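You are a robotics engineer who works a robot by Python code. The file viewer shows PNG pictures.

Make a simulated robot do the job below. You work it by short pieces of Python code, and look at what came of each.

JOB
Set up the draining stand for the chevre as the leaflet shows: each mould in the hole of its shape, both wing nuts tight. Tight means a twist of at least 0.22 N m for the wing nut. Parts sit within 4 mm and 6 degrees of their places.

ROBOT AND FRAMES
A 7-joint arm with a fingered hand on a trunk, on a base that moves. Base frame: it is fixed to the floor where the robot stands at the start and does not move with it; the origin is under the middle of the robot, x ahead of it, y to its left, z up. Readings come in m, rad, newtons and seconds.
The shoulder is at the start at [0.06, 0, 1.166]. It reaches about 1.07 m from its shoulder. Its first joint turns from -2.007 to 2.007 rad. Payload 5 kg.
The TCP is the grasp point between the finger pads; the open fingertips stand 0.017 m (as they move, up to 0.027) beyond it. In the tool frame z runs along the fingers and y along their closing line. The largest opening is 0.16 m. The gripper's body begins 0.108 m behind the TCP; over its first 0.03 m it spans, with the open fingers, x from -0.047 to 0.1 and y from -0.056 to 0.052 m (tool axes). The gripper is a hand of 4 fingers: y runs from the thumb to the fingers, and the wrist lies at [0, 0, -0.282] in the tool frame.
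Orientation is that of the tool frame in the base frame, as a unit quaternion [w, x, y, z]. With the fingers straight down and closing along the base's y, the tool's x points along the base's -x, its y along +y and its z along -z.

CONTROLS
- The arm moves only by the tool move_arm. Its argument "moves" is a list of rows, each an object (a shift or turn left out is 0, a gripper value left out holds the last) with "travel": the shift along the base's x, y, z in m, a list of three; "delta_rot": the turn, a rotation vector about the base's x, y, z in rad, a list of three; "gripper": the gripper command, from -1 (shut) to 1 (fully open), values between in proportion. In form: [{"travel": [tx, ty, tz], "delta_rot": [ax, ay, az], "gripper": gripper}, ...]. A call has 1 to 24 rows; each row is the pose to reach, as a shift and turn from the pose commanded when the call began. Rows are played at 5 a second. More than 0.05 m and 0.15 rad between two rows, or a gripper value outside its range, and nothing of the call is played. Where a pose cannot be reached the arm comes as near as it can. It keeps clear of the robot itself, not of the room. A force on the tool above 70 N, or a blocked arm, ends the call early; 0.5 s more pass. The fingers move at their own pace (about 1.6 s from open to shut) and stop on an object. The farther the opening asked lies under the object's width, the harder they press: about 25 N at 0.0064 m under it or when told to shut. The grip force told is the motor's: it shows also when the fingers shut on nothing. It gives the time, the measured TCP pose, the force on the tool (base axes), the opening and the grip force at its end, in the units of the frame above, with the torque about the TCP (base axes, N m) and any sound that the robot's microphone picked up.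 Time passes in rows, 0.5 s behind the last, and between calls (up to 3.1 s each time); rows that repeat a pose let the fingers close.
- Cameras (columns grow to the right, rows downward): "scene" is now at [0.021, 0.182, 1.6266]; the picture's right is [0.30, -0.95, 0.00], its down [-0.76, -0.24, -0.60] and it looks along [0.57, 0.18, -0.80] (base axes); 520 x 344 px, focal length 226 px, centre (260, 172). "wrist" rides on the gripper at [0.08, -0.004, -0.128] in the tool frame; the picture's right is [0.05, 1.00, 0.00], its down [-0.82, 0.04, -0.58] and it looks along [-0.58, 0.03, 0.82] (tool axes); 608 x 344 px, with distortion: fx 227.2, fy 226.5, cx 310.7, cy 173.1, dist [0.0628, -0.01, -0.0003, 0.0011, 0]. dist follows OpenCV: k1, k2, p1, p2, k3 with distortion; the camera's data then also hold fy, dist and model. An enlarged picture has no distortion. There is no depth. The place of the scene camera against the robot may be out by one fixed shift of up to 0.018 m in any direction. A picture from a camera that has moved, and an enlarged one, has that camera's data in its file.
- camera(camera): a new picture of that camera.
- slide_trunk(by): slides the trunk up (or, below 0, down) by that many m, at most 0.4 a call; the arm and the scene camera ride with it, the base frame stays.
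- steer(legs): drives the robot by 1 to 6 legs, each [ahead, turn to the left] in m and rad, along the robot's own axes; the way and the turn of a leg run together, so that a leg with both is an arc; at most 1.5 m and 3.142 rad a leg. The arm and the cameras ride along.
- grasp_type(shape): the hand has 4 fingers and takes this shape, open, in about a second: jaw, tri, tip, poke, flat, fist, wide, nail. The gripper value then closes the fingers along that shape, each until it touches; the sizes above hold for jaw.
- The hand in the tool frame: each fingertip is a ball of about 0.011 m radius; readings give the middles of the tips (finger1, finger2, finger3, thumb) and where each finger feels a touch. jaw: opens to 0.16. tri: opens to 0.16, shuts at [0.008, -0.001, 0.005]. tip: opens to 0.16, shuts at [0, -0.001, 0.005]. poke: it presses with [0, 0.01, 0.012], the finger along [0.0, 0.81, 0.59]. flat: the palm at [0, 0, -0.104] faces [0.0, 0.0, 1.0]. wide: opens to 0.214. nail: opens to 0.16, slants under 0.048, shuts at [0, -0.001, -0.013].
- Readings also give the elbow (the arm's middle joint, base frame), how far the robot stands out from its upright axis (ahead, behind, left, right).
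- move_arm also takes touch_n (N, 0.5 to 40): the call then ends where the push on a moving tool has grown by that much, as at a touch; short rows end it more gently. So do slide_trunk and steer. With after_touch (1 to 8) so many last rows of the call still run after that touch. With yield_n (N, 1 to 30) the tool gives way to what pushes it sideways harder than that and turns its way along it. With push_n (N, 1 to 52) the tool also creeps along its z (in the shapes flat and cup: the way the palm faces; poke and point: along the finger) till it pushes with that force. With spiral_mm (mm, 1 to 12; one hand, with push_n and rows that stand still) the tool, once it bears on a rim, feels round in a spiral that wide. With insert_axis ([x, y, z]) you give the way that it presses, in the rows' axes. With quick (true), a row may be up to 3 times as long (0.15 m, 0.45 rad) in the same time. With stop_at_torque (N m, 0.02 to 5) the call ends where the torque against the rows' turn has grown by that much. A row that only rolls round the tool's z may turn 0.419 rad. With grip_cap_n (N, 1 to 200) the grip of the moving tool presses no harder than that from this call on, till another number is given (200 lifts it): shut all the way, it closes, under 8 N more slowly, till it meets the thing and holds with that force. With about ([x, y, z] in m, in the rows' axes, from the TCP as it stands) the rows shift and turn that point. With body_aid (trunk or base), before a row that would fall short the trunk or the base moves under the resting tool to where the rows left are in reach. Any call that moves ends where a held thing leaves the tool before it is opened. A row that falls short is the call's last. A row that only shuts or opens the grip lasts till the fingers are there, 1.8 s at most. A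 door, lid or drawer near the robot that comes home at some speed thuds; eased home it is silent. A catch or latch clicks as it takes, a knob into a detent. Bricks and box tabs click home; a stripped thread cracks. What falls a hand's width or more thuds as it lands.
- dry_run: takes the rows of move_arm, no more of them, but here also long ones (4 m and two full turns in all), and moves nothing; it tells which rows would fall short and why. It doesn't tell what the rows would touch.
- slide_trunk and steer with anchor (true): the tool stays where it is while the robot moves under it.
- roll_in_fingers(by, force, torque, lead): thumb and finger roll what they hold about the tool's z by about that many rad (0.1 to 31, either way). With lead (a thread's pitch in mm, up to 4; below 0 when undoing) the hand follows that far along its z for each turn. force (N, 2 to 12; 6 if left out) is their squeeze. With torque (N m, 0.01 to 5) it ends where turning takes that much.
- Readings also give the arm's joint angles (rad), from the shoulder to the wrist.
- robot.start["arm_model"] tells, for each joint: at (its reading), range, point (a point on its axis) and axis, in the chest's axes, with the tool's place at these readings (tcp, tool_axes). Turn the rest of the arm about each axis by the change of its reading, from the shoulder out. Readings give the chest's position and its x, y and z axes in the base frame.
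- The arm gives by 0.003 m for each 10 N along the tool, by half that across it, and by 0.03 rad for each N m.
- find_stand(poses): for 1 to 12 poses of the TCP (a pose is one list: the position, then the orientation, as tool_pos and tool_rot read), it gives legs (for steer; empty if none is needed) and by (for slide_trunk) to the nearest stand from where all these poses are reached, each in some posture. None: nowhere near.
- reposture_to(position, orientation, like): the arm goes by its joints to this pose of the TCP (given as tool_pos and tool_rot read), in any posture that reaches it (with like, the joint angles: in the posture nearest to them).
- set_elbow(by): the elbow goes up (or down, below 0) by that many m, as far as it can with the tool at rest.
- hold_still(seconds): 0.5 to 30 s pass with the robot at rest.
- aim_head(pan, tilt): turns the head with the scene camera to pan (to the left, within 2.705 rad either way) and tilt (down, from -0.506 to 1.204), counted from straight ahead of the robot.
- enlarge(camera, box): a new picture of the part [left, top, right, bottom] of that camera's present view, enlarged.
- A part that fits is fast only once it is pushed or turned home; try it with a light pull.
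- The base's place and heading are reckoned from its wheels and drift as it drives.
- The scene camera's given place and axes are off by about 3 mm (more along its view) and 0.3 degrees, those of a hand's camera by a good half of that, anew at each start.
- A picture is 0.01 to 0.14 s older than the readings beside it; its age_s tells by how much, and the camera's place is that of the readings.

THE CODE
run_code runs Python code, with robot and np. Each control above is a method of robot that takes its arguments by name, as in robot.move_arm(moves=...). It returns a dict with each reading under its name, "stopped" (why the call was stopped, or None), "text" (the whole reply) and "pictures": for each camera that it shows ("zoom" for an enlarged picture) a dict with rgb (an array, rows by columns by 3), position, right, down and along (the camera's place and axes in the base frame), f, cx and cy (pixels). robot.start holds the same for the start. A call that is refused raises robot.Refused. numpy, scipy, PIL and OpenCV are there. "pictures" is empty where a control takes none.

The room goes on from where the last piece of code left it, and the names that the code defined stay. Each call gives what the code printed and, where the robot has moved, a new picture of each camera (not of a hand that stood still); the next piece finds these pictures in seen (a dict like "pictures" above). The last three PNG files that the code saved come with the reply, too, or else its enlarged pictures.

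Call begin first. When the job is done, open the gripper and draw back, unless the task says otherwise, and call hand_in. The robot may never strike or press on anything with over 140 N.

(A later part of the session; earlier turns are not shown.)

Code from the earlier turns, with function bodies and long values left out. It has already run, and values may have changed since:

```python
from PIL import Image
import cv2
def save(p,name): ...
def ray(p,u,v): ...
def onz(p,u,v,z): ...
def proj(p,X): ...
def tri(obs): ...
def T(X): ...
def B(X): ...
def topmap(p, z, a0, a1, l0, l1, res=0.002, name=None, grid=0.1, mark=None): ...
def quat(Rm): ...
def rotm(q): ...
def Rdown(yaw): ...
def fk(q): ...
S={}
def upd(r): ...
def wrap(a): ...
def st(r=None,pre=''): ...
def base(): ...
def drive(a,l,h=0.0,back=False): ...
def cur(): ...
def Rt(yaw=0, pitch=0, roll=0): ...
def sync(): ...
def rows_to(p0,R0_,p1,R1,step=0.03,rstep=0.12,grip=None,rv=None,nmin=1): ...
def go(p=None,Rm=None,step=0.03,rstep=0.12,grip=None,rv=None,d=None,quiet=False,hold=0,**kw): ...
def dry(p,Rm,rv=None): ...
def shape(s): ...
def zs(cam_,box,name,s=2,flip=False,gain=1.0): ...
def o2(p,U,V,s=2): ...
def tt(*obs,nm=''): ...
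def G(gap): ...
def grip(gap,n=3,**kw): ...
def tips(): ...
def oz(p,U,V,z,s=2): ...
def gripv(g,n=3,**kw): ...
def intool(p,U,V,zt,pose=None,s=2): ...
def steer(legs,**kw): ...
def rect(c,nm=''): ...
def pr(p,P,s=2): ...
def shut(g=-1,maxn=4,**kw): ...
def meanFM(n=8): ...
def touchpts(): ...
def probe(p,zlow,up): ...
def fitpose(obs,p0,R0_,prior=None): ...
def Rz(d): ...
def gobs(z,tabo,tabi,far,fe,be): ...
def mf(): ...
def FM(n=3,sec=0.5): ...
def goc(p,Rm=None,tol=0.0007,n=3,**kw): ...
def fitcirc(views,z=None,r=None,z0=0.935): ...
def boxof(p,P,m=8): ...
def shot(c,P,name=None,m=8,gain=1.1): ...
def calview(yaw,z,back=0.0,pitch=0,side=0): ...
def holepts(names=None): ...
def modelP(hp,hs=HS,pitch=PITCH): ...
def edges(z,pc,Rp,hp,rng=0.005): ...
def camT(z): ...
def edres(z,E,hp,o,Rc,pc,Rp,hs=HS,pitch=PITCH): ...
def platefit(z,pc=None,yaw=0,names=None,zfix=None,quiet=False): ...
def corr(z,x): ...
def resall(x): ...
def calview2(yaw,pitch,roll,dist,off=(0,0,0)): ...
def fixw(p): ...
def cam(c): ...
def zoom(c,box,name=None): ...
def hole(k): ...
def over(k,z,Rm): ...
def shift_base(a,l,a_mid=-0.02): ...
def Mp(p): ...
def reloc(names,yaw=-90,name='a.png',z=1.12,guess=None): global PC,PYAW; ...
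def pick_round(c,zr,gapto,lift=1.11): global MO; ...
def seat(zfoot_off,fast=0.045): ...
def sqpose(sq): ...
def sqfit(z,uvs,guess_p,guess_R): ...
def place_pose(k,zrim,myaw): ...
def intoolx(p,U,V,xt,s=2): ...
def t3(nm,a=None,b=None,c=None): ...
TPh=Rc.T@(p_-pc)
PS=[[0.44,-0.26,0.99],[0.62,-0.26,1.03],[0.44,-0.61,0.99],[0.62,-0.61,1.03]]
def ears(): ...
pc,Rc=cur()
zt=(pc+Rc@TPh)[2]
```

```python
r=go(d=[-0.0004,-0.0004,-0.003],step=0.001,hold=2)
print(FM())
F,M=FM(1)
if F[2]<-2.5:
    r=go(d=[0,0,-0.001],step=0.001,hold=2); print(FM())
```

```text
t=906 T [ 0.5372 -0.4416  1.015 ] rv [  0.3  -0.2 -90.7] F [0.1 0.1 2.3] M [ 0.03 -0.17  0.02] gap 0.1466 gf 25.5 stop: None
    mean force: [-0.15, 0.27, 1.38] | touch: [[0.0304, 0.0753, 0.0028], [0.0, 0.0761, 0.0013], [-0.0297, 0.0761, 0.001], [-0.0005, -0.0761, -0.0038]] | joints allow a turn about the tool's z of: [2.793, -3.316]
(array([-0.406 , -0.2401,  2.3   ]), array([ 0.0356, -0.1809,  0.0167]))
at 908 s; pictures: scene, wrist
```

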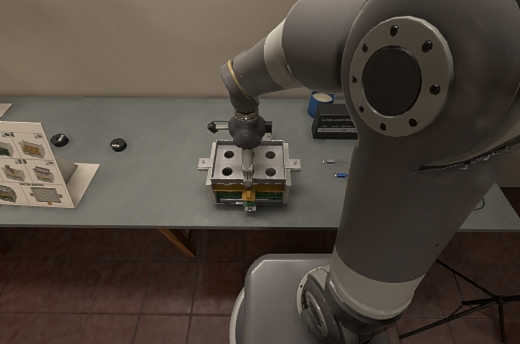

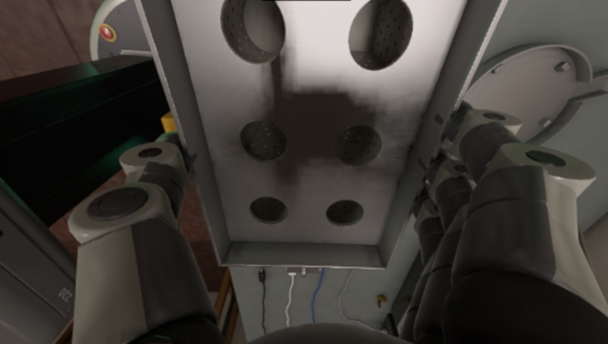

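```python
gripv(0.48,4)
gripv(0.65,3)
go(d=[0,0,0.04],step=0.006,touch_n=3)
go(d=[0,0,0.06],step=0.02,hold=2)
E7=ears()
S7=shot('scene',PS,'a.png',m=3)
```

```text
t=910 T [ 0.5372 -0.4415  1.015 ] rv [  0.2  -0.2 -90.7] F [-0.1 -0.1 -0.2] M [ 0.02 -0.02 -0.01] gap 0.1579 gf 0.1 stop: None
    mean force: [-0.12, -0.38, -0.28] | joints allow a turn about the tool's z of: [2.793, -3.316]
   tips [[0.0304, 0.0903, 0.007], [-0.0001, 0.0896, 0.0062], [-0.03, 0.089, 0.0065], [0.0001, -0.0913, 0.0043]]
 t=911 T [ 0.5372 -0.4415  1.015 ] rv [  0.2  -0.2 -90.7] F [0.5 0.1 1.2] M [-0.03  0.01 -0.03] gap 0.1737 gf 0.0 stop: None
    mean force: [0.19, 0.0, -0.08] | joints allow a turn about the tool's z of: [2.793, -3.316]
   tips [[0.0304, 0.0987, 0.0021], [0.0004, 0.0987, 0.0009], [-0.0299, 0.099, 0.003], [0.0005, -0.1016, -0.001]]
 t=913 T [ 0.5366 -0.4426  1.0529] rv [  0.3  -0.2 -90.7] F [ 0.4 -0.3 -0.2] M [0.02 0.05 0.01] gap 0.1737 gf 0.0 stop: None
    joints allow a turn about the tool's z of: [2.793, -3.142]
 t=915 T [ 0.5362 -0.442   1.1127] rv [  0.3  -0.2 -90.7] F [ 0.4 -0.7  0.2] M [0.02 0.01 0.01] gap 0.1737 gf 0.0 stop: None
    mean force: [-0.45, -0.17, 0.29] | joints allow a turn about the tool's z of: [2.793, -2.967]
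at 915 s; pictures: scene, wrist, b.png, c.png, a.png
```

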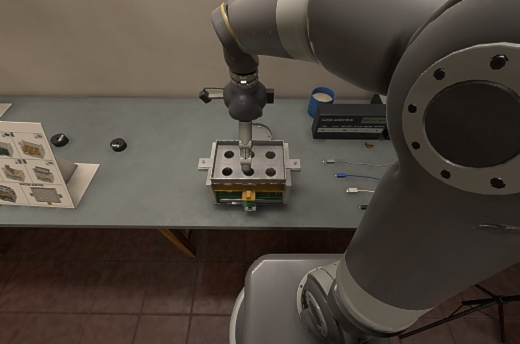

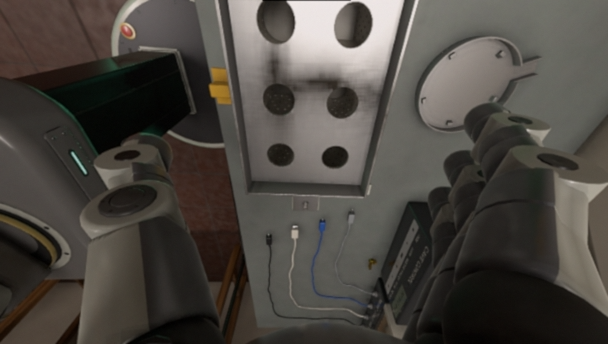

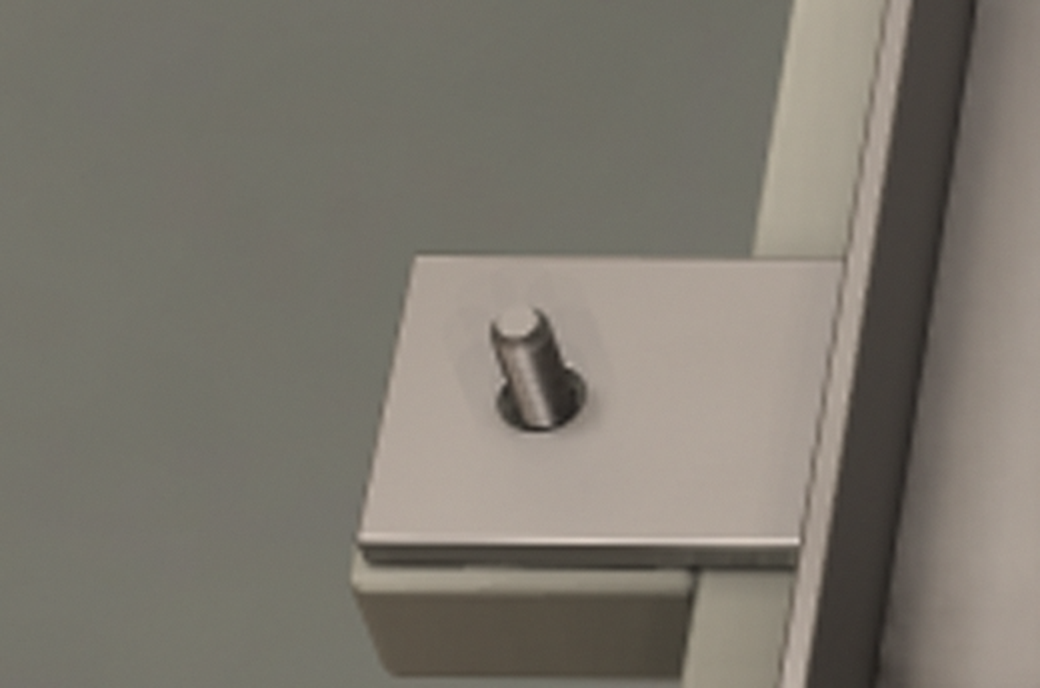

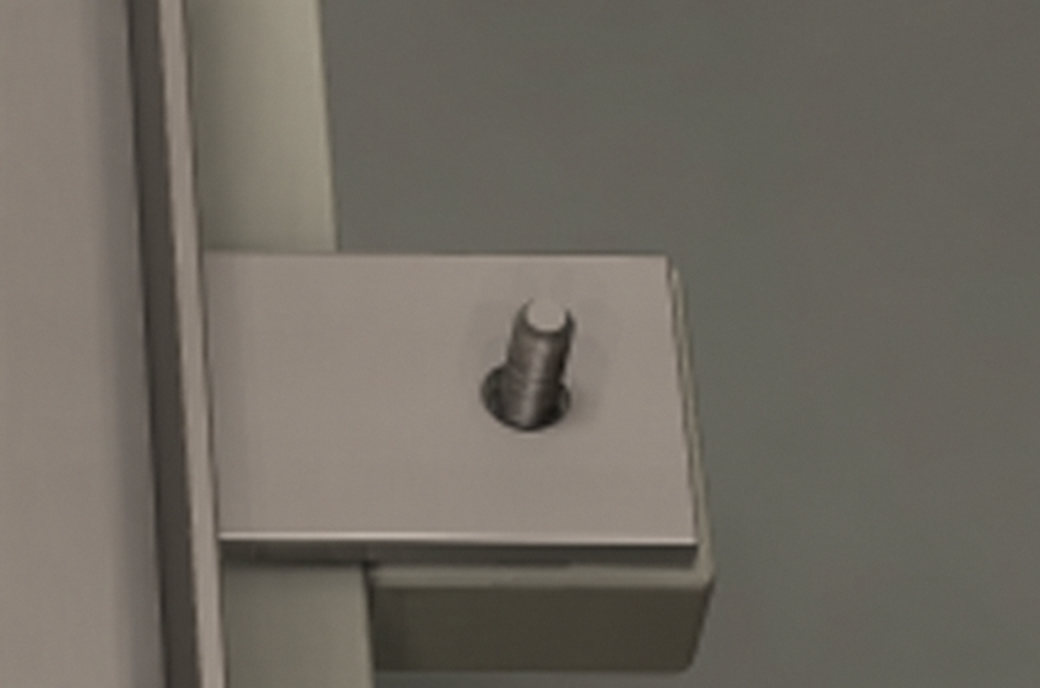

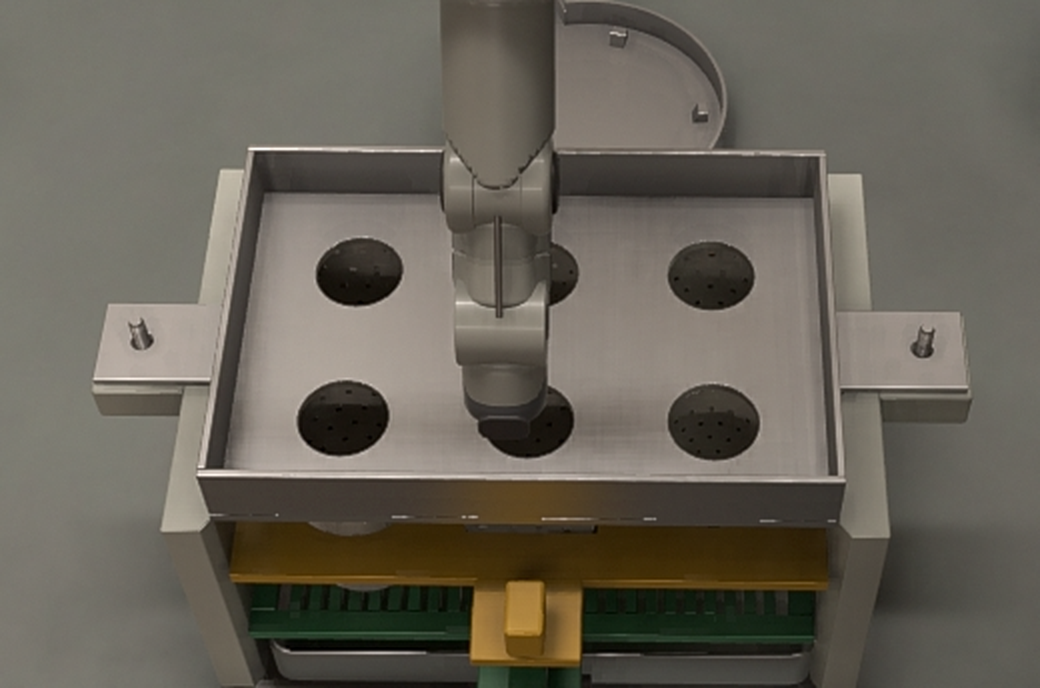

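```python
shape('jaw')
go([0.60,-0.44,1.15],Rt(-90,0,0),step=0.02,hold=1)
N0=zs('scene',[300,40,480,220],'a.png',gain=1.2)
N1=shot('scene',[[0.70,-0.90,0.85],[0.76,-0.96,0.87],[0.70,-0.96,0.85],[0.76,-0.90,0.87]],'b.png',m=4,gain=1.3)
```

```text
t=916 T [ 0.5362 -0.4421  1.1126] rv [  0.2  -0.2 -90.7] F [0.1 0.  1.1] M [-0.03  0.04 -0.02] gap 0.1598 gf 0.0 stop: None
[[0.0303, 0.0914, 0.0061], [0.0002, 0.0913, 0.006], [-0.0301, 0.0915, 0.0058], [0.0004, -0.0936, 0.0041]]
 t=917 T [ 0.5988 -0.4411  1.1503] rv [  0.1  -0.  -90.2] F [-0.6  0.1 -0.5] M [ 0.05 -0.02  0.02] gap 0.1599 gf 0.1 stop: None
    joints allow a turn about the tool's z of: [3.142, -2.967]
at 917 s; pictures: scene, wrist, a.png, b.png
```

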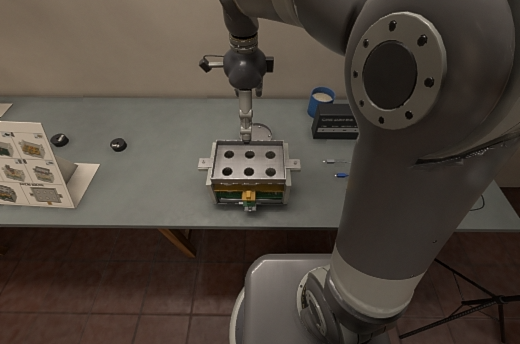

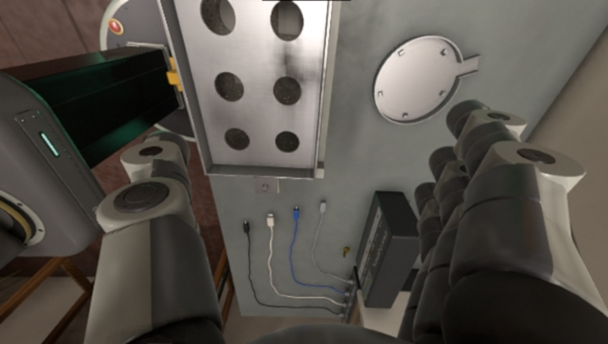

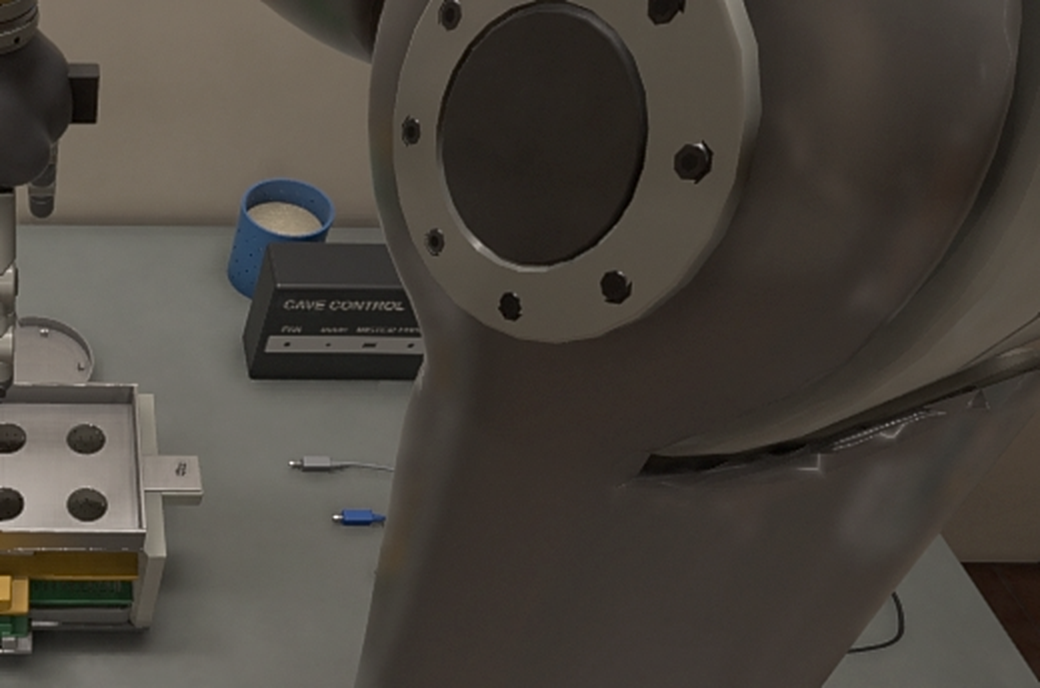

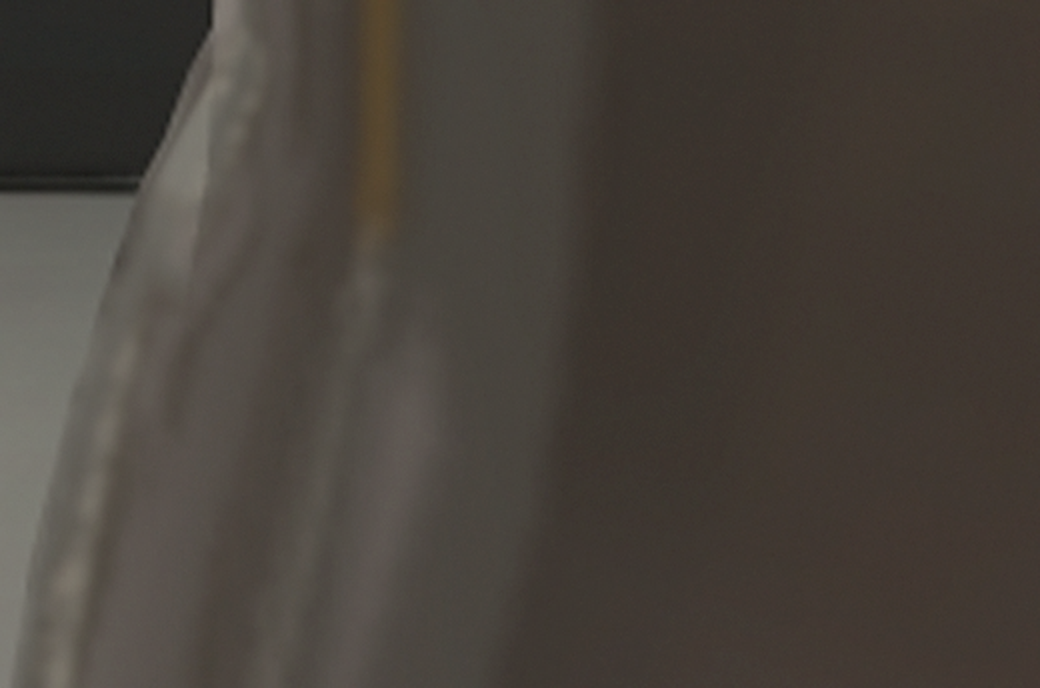

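```python
go([0.66,-0.80,1.12],Rt(-90,0,0),step=0.03,hold=2)
N1=cam('wrist'); N1['pose']=cur()
Z1=shot('wrist',[[0.69,-0.89,0.85],[0.76,-0.97,0.87],[0.69,-0.97,0.85],[0.76,-0.89,0.87]],'a.png',m=4,gain=1.3)
S8=zs('scene',[300,40,500,220],'b.png',gain=1.2)
```

```text
t=920 T [ 0.6576 -0.7992  1.1194] rv [ -0.1  -0.2 -90.1] F [-0.4  0.1 -0.1] M [-0.05 -0.01  0.04] gap 0.1599 gf 0.0 stop: None
    mean force: [0.49, -0.07, 0.08] | joints allow a turn about the tool's z of: [5.411, -2.269]
at 920 s; pictures: scene, wrist, a.png, b.png
```

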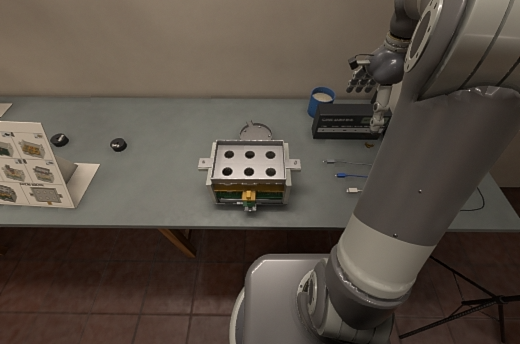

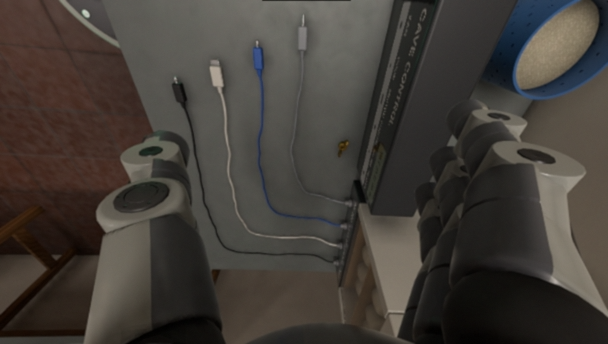

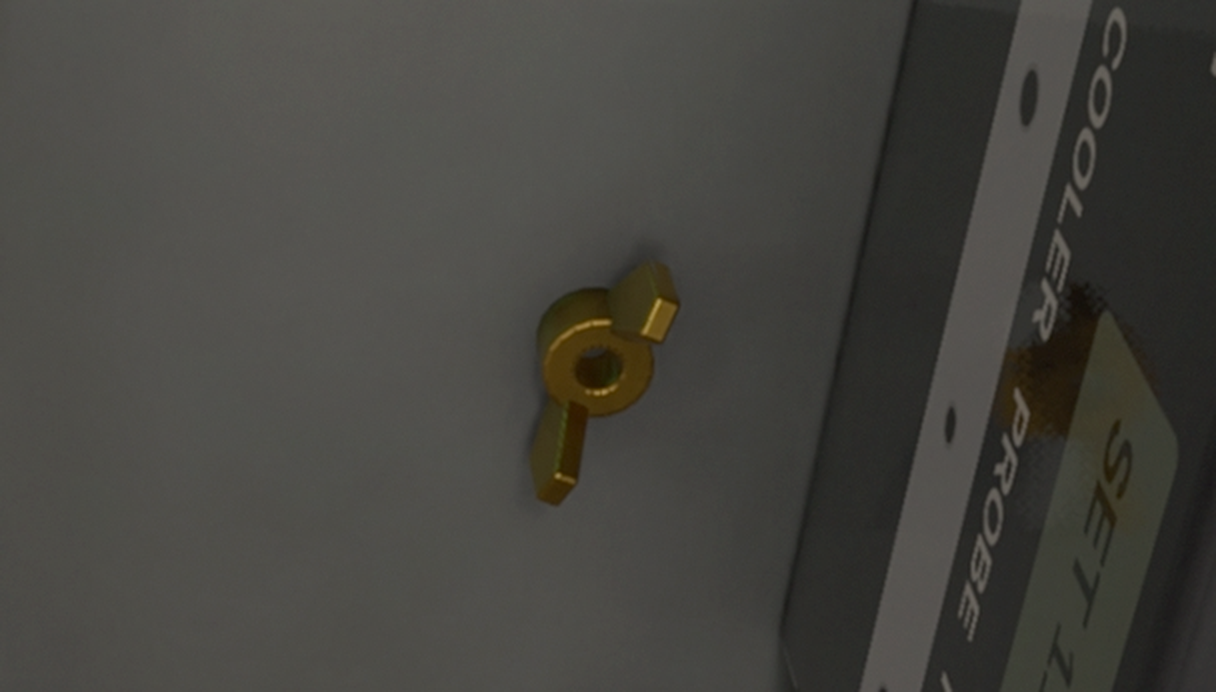

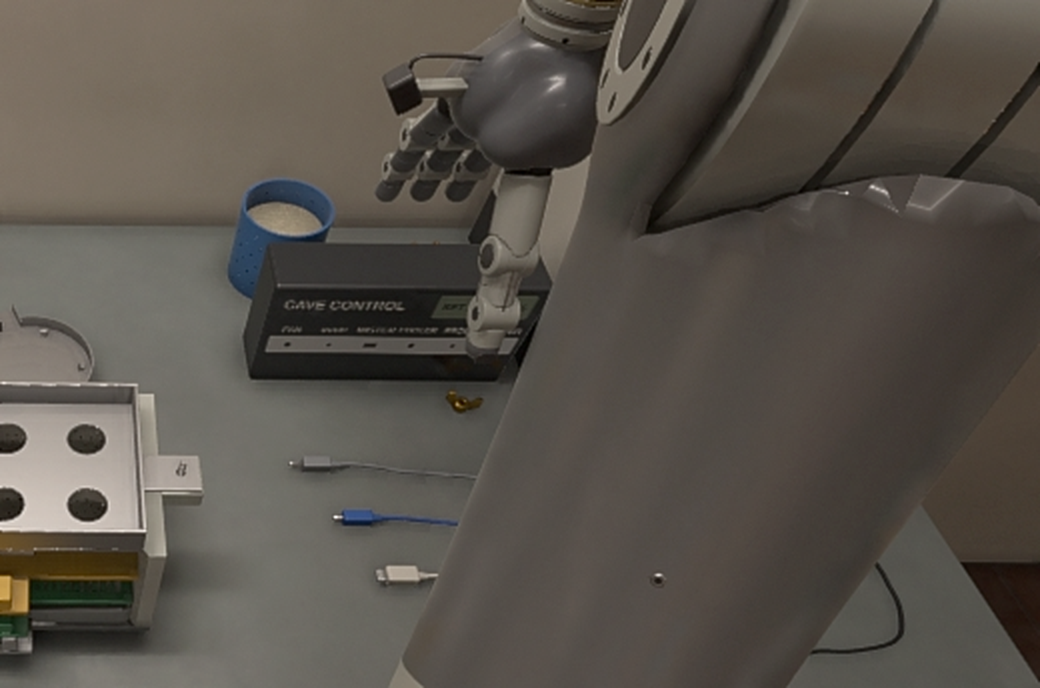

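```python
go([0.62,-0.91,1.08],Rt(0,0,0),step=0.03,hold=2)
N2=cam('wrist'); N2['pose']=cur()
Z2=shot('wrist',[[0.70,-0.90,0.85],[0.75,-0.96,0.87],[0.70,-0.96,0.85],[0.75,-0.90,0.87]],'a.png',m=4,gain=1.3)
Z2b=zs('wrist',[150,60,480,330],'b.png',gain=1.3)
Image.fromarray(cv2.resize(N1['rgb'],None,fx=2,fy=2,interpolation=cv2.INTER_CUBIC)).save('c.png')
```

```text
t=923 T [ 0.62   -0.9109  1.0802] rv [ 0.4  0.1 -0.1] F [-0.4  0.   0.9] M [0.02 0.03 0.  ] gap 0.1599 gf 0.1 stop: None
    mean force: [0.35, -0.44, -0.35] | joints allow a turn about the tool's z of: [6.283, -0.524]
at 923 s; pictures: scene, wrist, a.png, b.png, c.png
```

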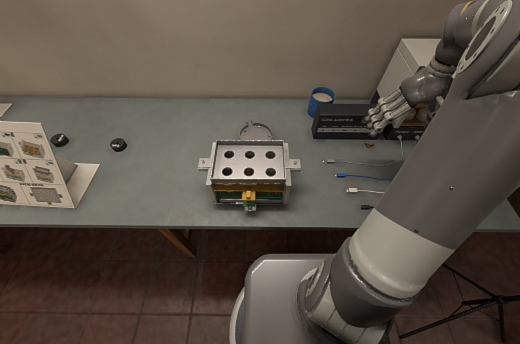

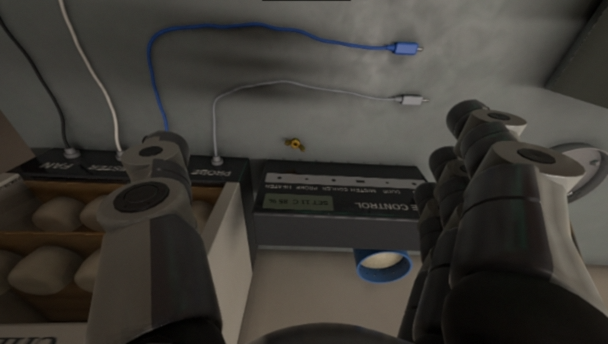

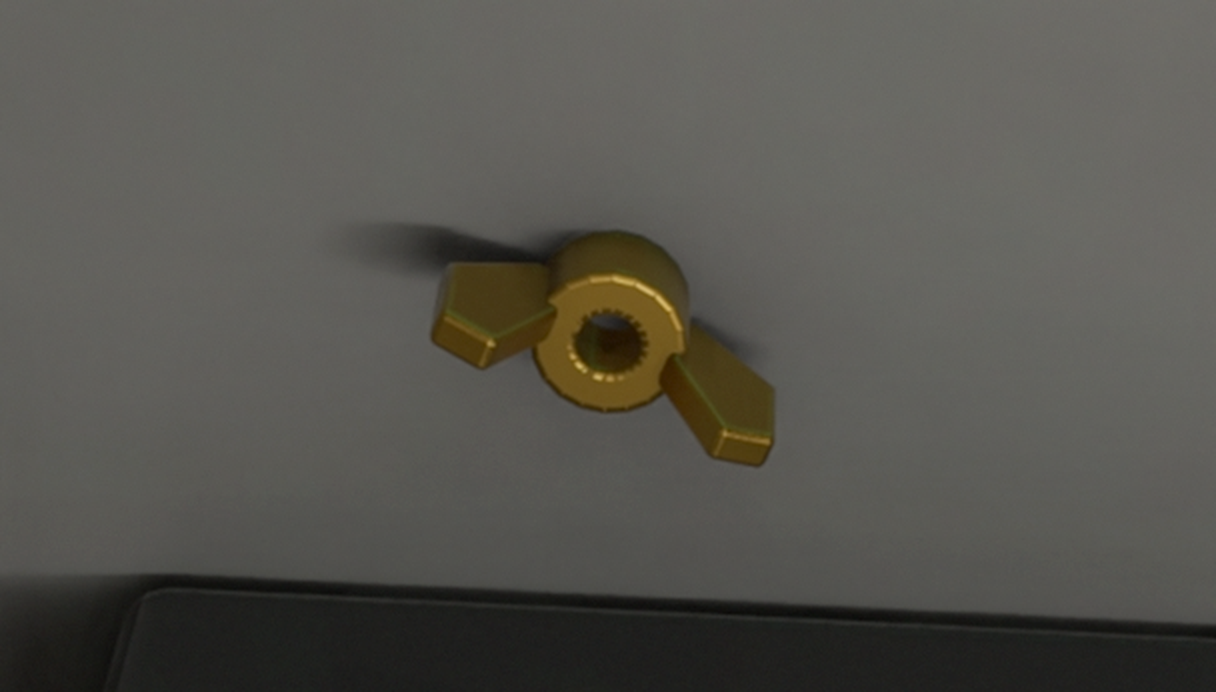

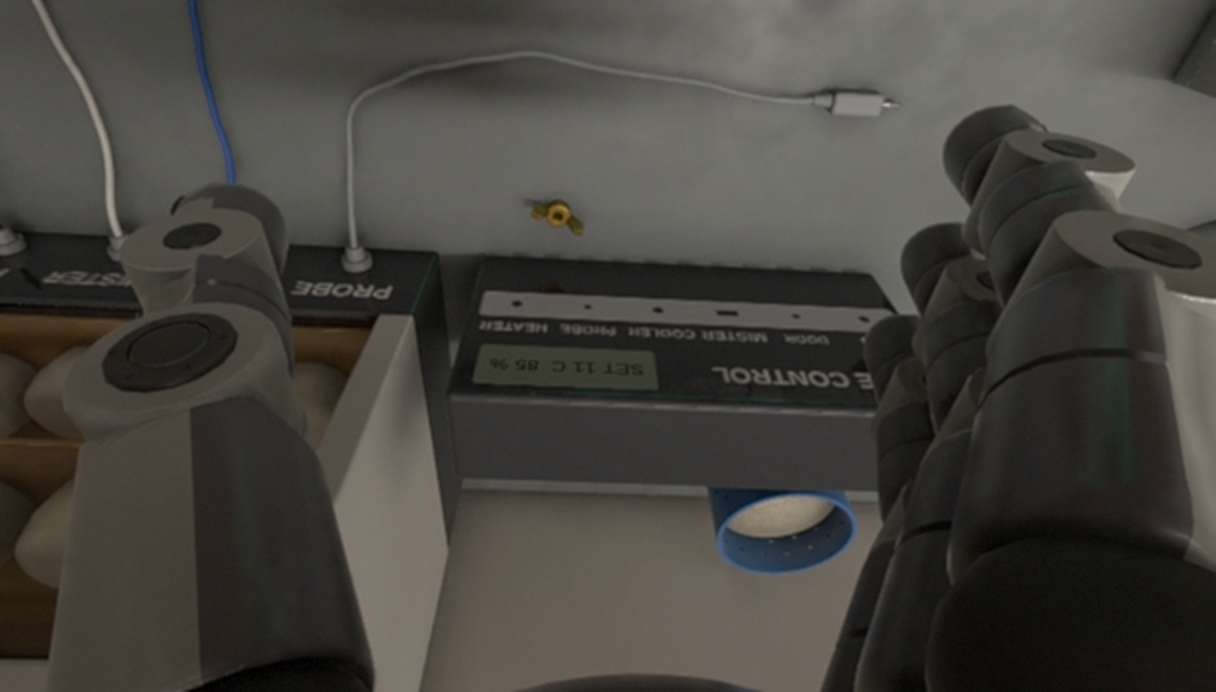

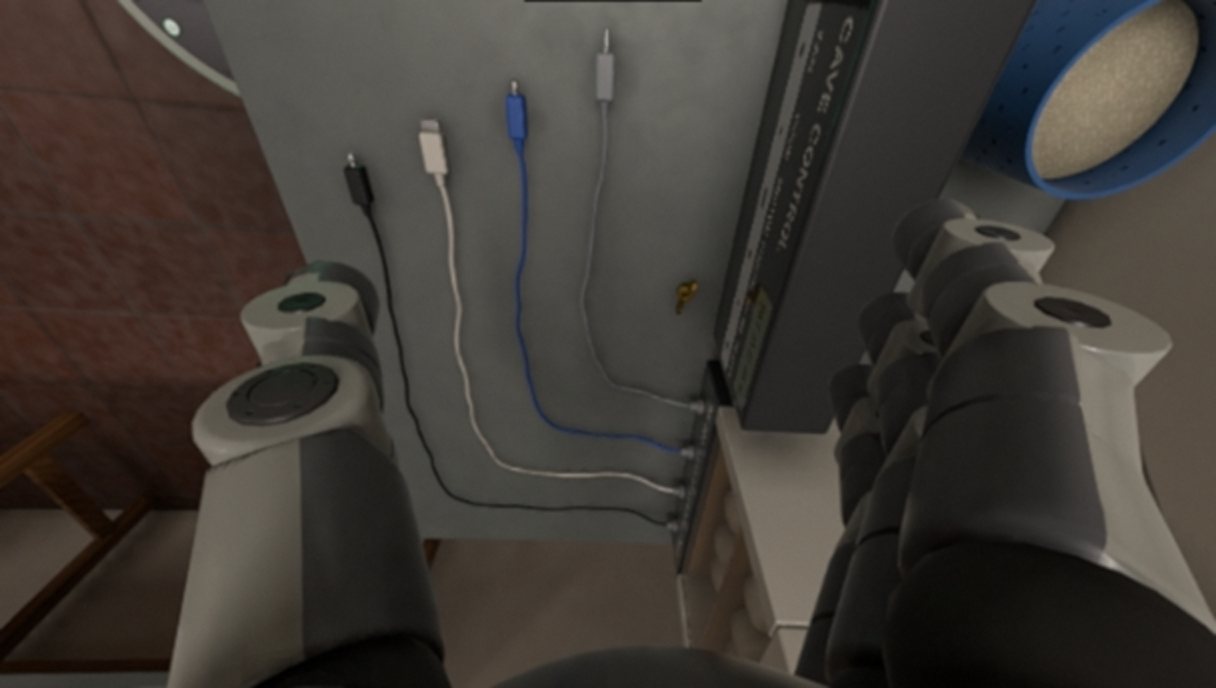

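```python
hub=tt((Z1,598,368),(Z2,609,344),nm='hub top')
P={}
for nm,u1,u2 in [('Lnp',(641,335),(724,430)),('Lnt',(660,297),(773,437)),('Lft',(680,304),(762,466)),('Lfp',(663,343),(710,458)),
                 ('Rnp',(555,476),(495,339)),('Rnt',(537,497),(443,312)),('Rft',(558,505),(431,340)),('Rfp',(577,483),(484,369))]:
    P[nm]=tt((Z1,*u1),(Z2,*u2),nm=nm)
print('hub dia',np.linalg.norm(oz(Z2,532,344,hub[2])-oz(Z2,686,344,hub[2])),'hole',np.linalg.norm(oz(Z2,573,344,hub[2])-oz(Z2,646,344,hub[2])))
print('hub front bottom',oz(Z2,615,231,0.851),oz(Z2,615,231,0.852))
Lt=(P['Lnt']+P['Lft'])/2; Rt_=(P['Rnt']+P['Rft'])/2; Lp=(P['Lnp']+P['Lfp'])/2; Rp=(P['Rnp']+P['Rfp'])/2
print('span',np.linalg.norm(Lt-Rt_),'peaks',np.linalg.norm(Lp-Rp),'ang from l',np.degrees(np.arctan2(-(Lt-Rt_)[0],(Lt-Rt_)[1])),'thick',np.linalg.norm(P['Lnt']-P['Lft']),np.linalg.norm(P['Rnp']-P['Rfp']))
print('box bottom',oz(Z2,150,589,0.851),oz(Z2,1200,636,0.851),oz(Z2b,872,274,0.851))
tt((Z2b,450,393),(N1,742,429),nm='box top front right'); tt((Z2b,461,477),(N1,826,432),nm='box top back right')
tt((Z2b,414,315),(N1,733,406),nm='cave white front-left bottom'); tt((Z2b,439,253),(N1,718,361),nm='plinth')
print('cable',oz(Z2b,530,53,0.853),oz(Z2b,355,110,0.853),oz(Z2b,352,240,0.86),oz(Z2b,700,80,0.853))
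```

```text
hub top [ 0.7248 -0.9302  0.8597] [0.5 0.5]
Lnp [ 0.7277 -0.9182  0.8716] [0.7 0.7]
Lnt [ 0.7298 -0.9134  0.8693] [0.9 0.9]
Lft [ 0.7327 -0.9143  0.8697] [0.6 0.6]
Lfp [ 0.731  -0.9195  0.8714] [0.6 0.6]
Rnp [ 0.7186 -0.9409  0.8716] [0.7 0.7]
Rnt [ 0.7171 -0.946   0.8691] [0.6 0.6]
Rft [ 0.7202 -0.9472  0.869 ] [0.6 0.6]
Rfp [ 0.7219 -0.9419  0.8716] [0.7 0.7]
hub dia 0.01555810180792254 hole 0.0073749634388594314
hub front bottom [ 0.716  -0.9297  0.851 ] [ 0.7155 -0.9297  0.852 ]
span 0.03509394408789908 peaks 0.02427490401229648 ang from l -21.060584408202512 thick 0.003112302219596769 0.0034582249577359255
box bottom [ 0.7609 -0.9795  0.851 ] [ 0.762  -0.8655  0.851 ] [ 0.7655 -0.7044  0.851 ]
box top front right [ 0.7605 -0.979   0.987 ] [0.5 0.5]
box top back right [ 0.8264 -0.9786  0.9876] [0. 0.]
cave white front-left bottom [ 0.7737 -1.0192  0.9121] [4.4 4.4]
plinth [ 0.7714 -1.0182  0.8414] [4.3 4.3]
cable [ 0.6245 -0.9469  0.853 ] [ 0.6618 -1.0515  0.853 ] [ 0.7477 -1.0672  0.86  ] [ 0.635  -0.8486  0.853 ]
at 923 s; pictures: none, as the robot has not moved
```

```python
go([0.60,-0.80,1.16],Rt(0,0,0),step=0.03,quiet=True)
dry([0.60,-0.47,1.32],Rt(0,25,0))
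print(Rt(0,25,0))
go([0.60,-0.47,1.32],Rt(0,25,0),step=0.03,hold=2)
r=upd(robot.aim_head(pan=0.0,tilt=0.45))
def side(name=None,y0=-0.11,y1=0.15,z0=-0.17,z1=0.03,res=0.0004,xt=0.0):
    pc,Rc=cur()
    C=[pc+Rc@[xt,y,z] for y in (y0,y1) for z in (z0,z1)]
    p=shot('scene',C,None,m=2)
    yy=np.arange(y0,y1,res); zz=np.arange(z0,z1,res)
    Y,Z=np.meshgrid(yy,zz)
    X=pc+np.stack([np.full(Y.size,xt),Y.ravel(),Z.ravel()],1)@Rc.T+np.array([-0.0004,0.0044,0.0075])
    uv=proj(p,B(X)).reshape(*Y.shape,2).astype(np.float32)
    im=cv2.remap((255*(p['rgb']/255.)**(1/1.5)).astype(np.uint8),uv[...,0],uv[...,1],cv2.INTER_CUBIC).copy()
    ov=im.copy()
    for y in np.arange(-0.1,y1,0.02):
        x=int(round((y-y0)/res)); cv2.line(ov,(x,0),(x,im.shape[0]),(0,255,255),1)
    for z in np.arange(-0.16,z1,0.02):
        v=int(round((z-z0)/res)); cv2.line(ov,(0,v),(im.shape[1],v),(0,255,255),1)
    im=cv2.addWeighted(im,0.7,ov,0.3,0)
    for y in np.arange(-0.1,y1,0.02): cv2.putText(im,'%d'%round(y*1000),(int(round((y-y0)/res))+2,12),0,0.4,(255,255,0),1)
    for z in np.arange(-0.16,z1,0.02): cv2.putText(im,'%d'%round(z*1000),(2,int(round((z-z0)/res))-2),0,0.4,(255,255,0),1)
    for t in S['fingertips']: cv2.drawMarker(im,(int((t[1]-y0)/res),int((t[2]-z0)/res)),(255,0,0),cv2.MARKER_CROSS,8,1)
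    cv2.putText(im,'%s %.4f'%(S['shape'],S['finger_gap']),(300,35),0,0.6,(255,255,255),2)
    if name: Image.fromarray(im).save(name)
    return im
ims=[]
shape('tip'); grip(0.015,n=3); ims.append(side())
shape('nail'); grip(0.015,n=3); ims.append(side())
shape('jaw'); grip(0.015,n=3); ims.append(side())
shape('poke'); ims.append(side())
Image.fromarray(np.vstack([np.hstack(ims[:2]),np.hstack(ims[2:])])).save('a.png')
```

```text
every row is in reach
fingertips at the last pose, as now bent (base frame): [[0.685, 0.06, 1.301], [0.707, 0.077, 1.314], [0.729, 0.093, 1.327], [0.82, -0.069, 1.315]]
[[-0.9063  0.      0.4226]
 [ 0.      1.      0.    ]
 [-0.4226  0.     -0.9063]]
 t=928 T [ 0.5985 -0.4698  1.32  ] rv [ -0.1 -25.2   0. ] F [-0.6 -0.1  0.4] M [0.01 0.02 0.02] gap 0.1599 gf 0.0 stop: None
    mean force: [-0.27, 0.54, 0.17] | joints allow a turn about the tool's z of: [3.84, -1.396]
 t=930 T [ 0.5984 -0.4701  1.3199] rv [ -0.1 -25.2   0. ] F [0.1 0.2 0.9] M [ 0.   -0.03  0.01] gap 0.1597 gf 0.1 stop: None
[[0.0305, 0.1213, -0.0119], [0.0002, 0.0913, 0.006], [-0.0306, 0.1209, -0.0125], [-0.0006, -0.0925, 0.0043]]
 t=934 T [ 0.5984 -0.4701  1.3199] rv [ -0.1 -25.2   0. ] F [-0.4  0.7  0.8] M [ 0.01  0.03 -0.01] gap 0.0152 gf 0.0 stop: None
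    mean force: [-0.03, -0.08, 0.11] | joints allow a turn about the tool's z of: [3.84, -1.396]
   tips [[0.0291, 0.1199, -0.0114], [0.0007, 0.0181, 0.0062], [-0.0297, 0.1243, -0.0139], [0.0004, -0.0203, 0.0038]]
 t=935 T [ 0.5984 -0.4701  1.3199] rv [ -0.1 -25.2   0. ] F [ 0.3  0.4 -0.1] M [-0.01 -0.02  0.04] gap 0.1601 gf 0.1 stop: None
[[0.0297, 0.1246, -0.0147], [-0.0001, 0.089, 0.0065], [-0.0297, 0.1243, -0.0139], [-0.0004, -0.0892, 0.0051]]
 t=939 T [ 0.5984 -0.4701  1.3199] rv [ -0.1 -25.2   0. ] F [-0.3  0.1 -0.1] M [-0.01 -0.01  0.05] gap 0.014 gf 0.1 stop: None
    mean force: [0.06, 0.01, -0.01] | joints allow a turn about the tool's z of: [3.84, -1.396]
   tips [[0.0297, 0.1246, -0.0147], [0.0003, 0.0174, -0.012], [-0.0306, 0.1252, -0.0148], [0.0007, -0.0201, -0.0133]]
 t=940 T [ 0.5984 -0.4701  1.3199] rv [ -0.1 -25.2   0. ] F [-0.1  0.1 -0.4] M [0.   0.05 0.  ] gap 0.1596 gf 0.2 stop: None
[[0.0296, 0.0914, 0.0069], [0.0003, 0.0878, 0.0072], [-0.0297, 0.0911, 0.0065], [0.0004, -0.0892, 0.0054]]
 t=943 T [ 0.5984 -0.4701  1.3199] rv [ -0.1 -25.2   0. ] F [ 0.2  0.6 -0.6] M [ 0.03  0.   -0.03] gap 0.0165 gf 0.0 stop: None
    mean force: [0.17, -0.06, 0.07] | joints allow a turn about the tool's z of: [3.84, -1.396]
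   tips [[0.0302, 0.0177, 0.0067], [0.0004, 0.0182, 0.0062], [-0.0301, 0.0181, 0.0058], [-0.0009, -0.0208, 0.0033]]
 t=945 T [ 0.5984 -0.4701  1.32  ] rv [ -0.1 -25.2   0. ] F [-0.3 -0.   0.4] M [0.03 0.02 0.  ] gap 0.0001 gf 0.0 stop: None
[[0.0303, 0.0117, -0.0356], [0.0, 0.0114, -0.0372], [-0.0302, 0.012, -0.036], [0.0003, 0.0032, 0.0038]]
at 945 s; pictures: scene, wrist, a.png
```

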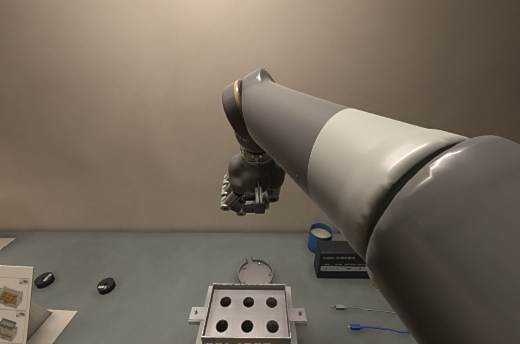

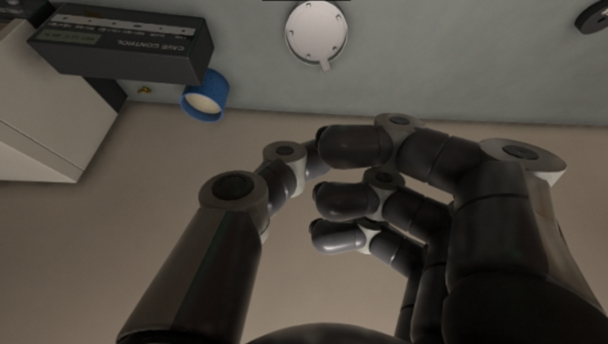

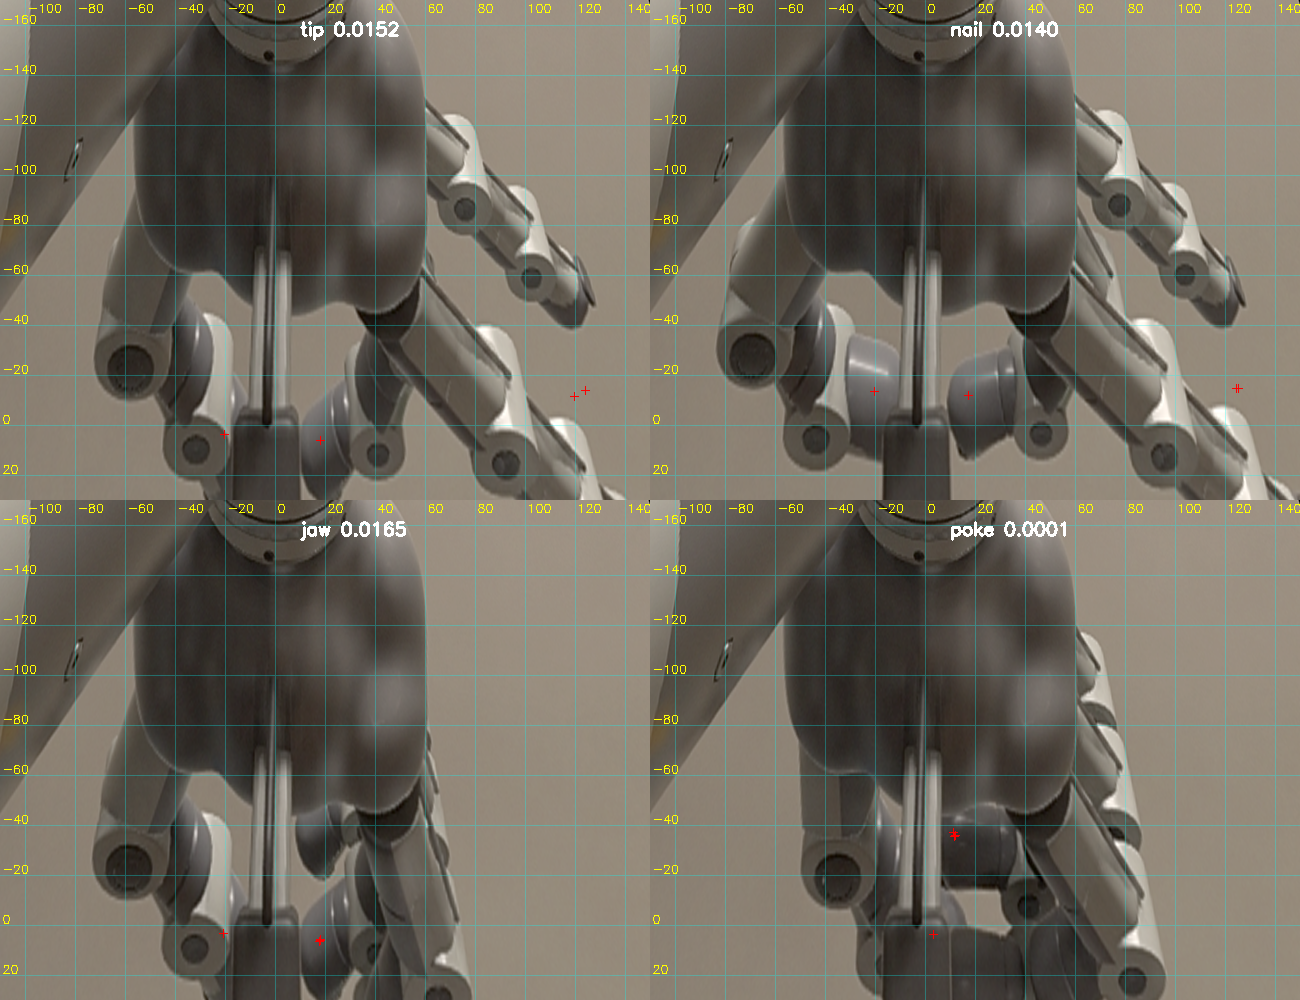

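```python
shape('tip')
dry([0.56,-0.47,1.32],Rt(0,-30,0))
go([0.56,-0.47,1.32],Rt(0,-30,0),step=0.03,hold=2)
ims=[]
grip(0.015,n=3); ims.append(side())
grip(0.035,n=3); ims.append(side())
shape('nail'); grip(0.015,n=3); ims.append(side())
shape('jaw'); grip(0.015,n=3); ims.append(side())
Image.fromarray(np.vstack([np.hstack(ims[:2]),np.hstack(ims[2:])])).save('a.png')
```

```text
t=946 T [ 0.5983 -0.4701  1.3199] rv [ -0.1 -25.2   0. ] F [ 1.  -0.4  0.8] M [-0.02  0.01  0.01] gap 0.1591 gf 0.1 stop: None
[[0.0294, 0.1175, -0.009], [-0.0006, 0.0893, 0.0071], [-0.0299, 0.1188, -0.0104], [-0.0008, -0.0882, 0.007]]
would fall short: row 1 (row 1: joint 6 at its end (1 is at the shoulder); short by 0.005 m and 0.157 rad; the last pose is in reach with the trunk moved by 0.05 m; with body_aid the robot looks for a place from which the rows are in reach)
fingertips at the last pose, as now bent (base frame): [[0.642, 0.057, 1.344], [0.674, 0.046, 1.315], [0.683, 0.091, 1.315], [0.783, -0.094, 1.314]]
  ! off by [ 0.0035 -0.0014  0.0011] [ 0.4647 -8.7154 -0.3897]
 t=948 T [ 0.5635 -0.4714  1.3211] rv [ 0.6 21.3 -0.3] F [ 0.1 -0.3  0.6] M [0.02 0.05 0.02] gap 0.1602 gf 0.0 stop: None
    out of reach, approached as far as the arm can: row 8 (row 8: joint 6 at its end (1 is at the shoulder); short by 0.004 m and 0.157 rad) | joints allow a turn about the tool's z of: [5.411, -0.698]
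 t=951 T [ 0.5632 -0.4716  1.321 ] rv [ 0.6 21.3 -0.3] F [ 0.6  0.  -0.3] M [ 0.   -0.03  0.  ] gap 0.0153 gf 0.0 stop: None
    mean force: [0.05, -0.1, 0.09] | joints allow a turn about the tool's z of: [5.411, -0.698]
   tips [[0.0303, 0.1212, -0.0137], [0.0003, 0.0176, 0.007], [-0.0301, 0.1217, -0.0133], [-0.0004, -0.0194, 0.0037]]
 t=953 T [ 0.5632 -0.4716  1.321 ] rv [ 0.6 21.3 -0.3] F [-0.2 -0.1  0.8] M [0.01 0.02 0.03] gap 0.0353 gf 0.0 stop: None
    mean force: [-0.1, -0.03, 0.07] | joints allow a turn about the tool's z of: [5.411, -0.698]
   tips [[0.0292, 0.1221, -0.0122], [0.0, 0.0284, 0.0056], [-0.0301, 0.1217, -0.0133], [0.0008, -0.0299, 0.0033]]
 t=954 T [ 0.5632 -0.4716  1.321 ] rv [ 0.6 21.3 -0.3] F [ 0.  -0.8 -0.5] M [-0.01 -0.    0.01] gap 0.1601 gf 0.0 stop: None
[[0.0292, 0.1221, -0.0122], [0.0003, 0.0897, 0.0074], [-0.0301, 0.1217, -0.0133], [-0.0001, -0.0894, 0.0044]]
 t=957 T [ 0.5632 -0.4716  1.321 ] rv [ 0.6 21.3 -0.3] F [0.5 0.1 0.4] M [-0.04  0.02 -0.01] gap 0.0141 gf 0.0 stop: None
    mean force: [0.07, 0.07, -0.06] | joints allow a turn about the tool's z of: [5.411, -0.698]
   tips [[0.0297, 0.1241, -0.0144], [-0.0008, 0.0181, -0.0119], [-0.0298, 0.1231, -0.0137], [-0.0008, -0.0198, -0.0143]]
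 t=958 T [ 0.5632 -0.4716  1.321 ] rv [ 0.6 21.3 -0.3] F [ 0.4 -1.  -0.1] M [ 0.04 -0.01  0.03] gap 0.1597 gf 0.0 stop: None
[[0.0302, 0.0913, 0.0062], [0.0002, 0.0893, 0.007], [-0.0307, 0.0895, 0.0084], [0.0, -0.089, 0.0054]]
 t=962 T [ 0.5632 -0.4716  1.321 ] rv [ 0.6 21.3 -0.3] F [-0.2 -0.1  1.2] M [0. 0. 0.] gap 0.0154 gf 0.1 stop: None
    mean force: [-0.01, -0.03, -0.01] | joints allow a turn about the tool's z of: [5.411, -0.698]
   tips [[0.0296, 0.0169, 0.007], [-0.0003, 0.0181, 0.0056], [-0.0298, 0.0172, 0.0061], [0.0, -0.0194, 0.0045]]
at 962 s; pictures: scene, wrist, a.png
```

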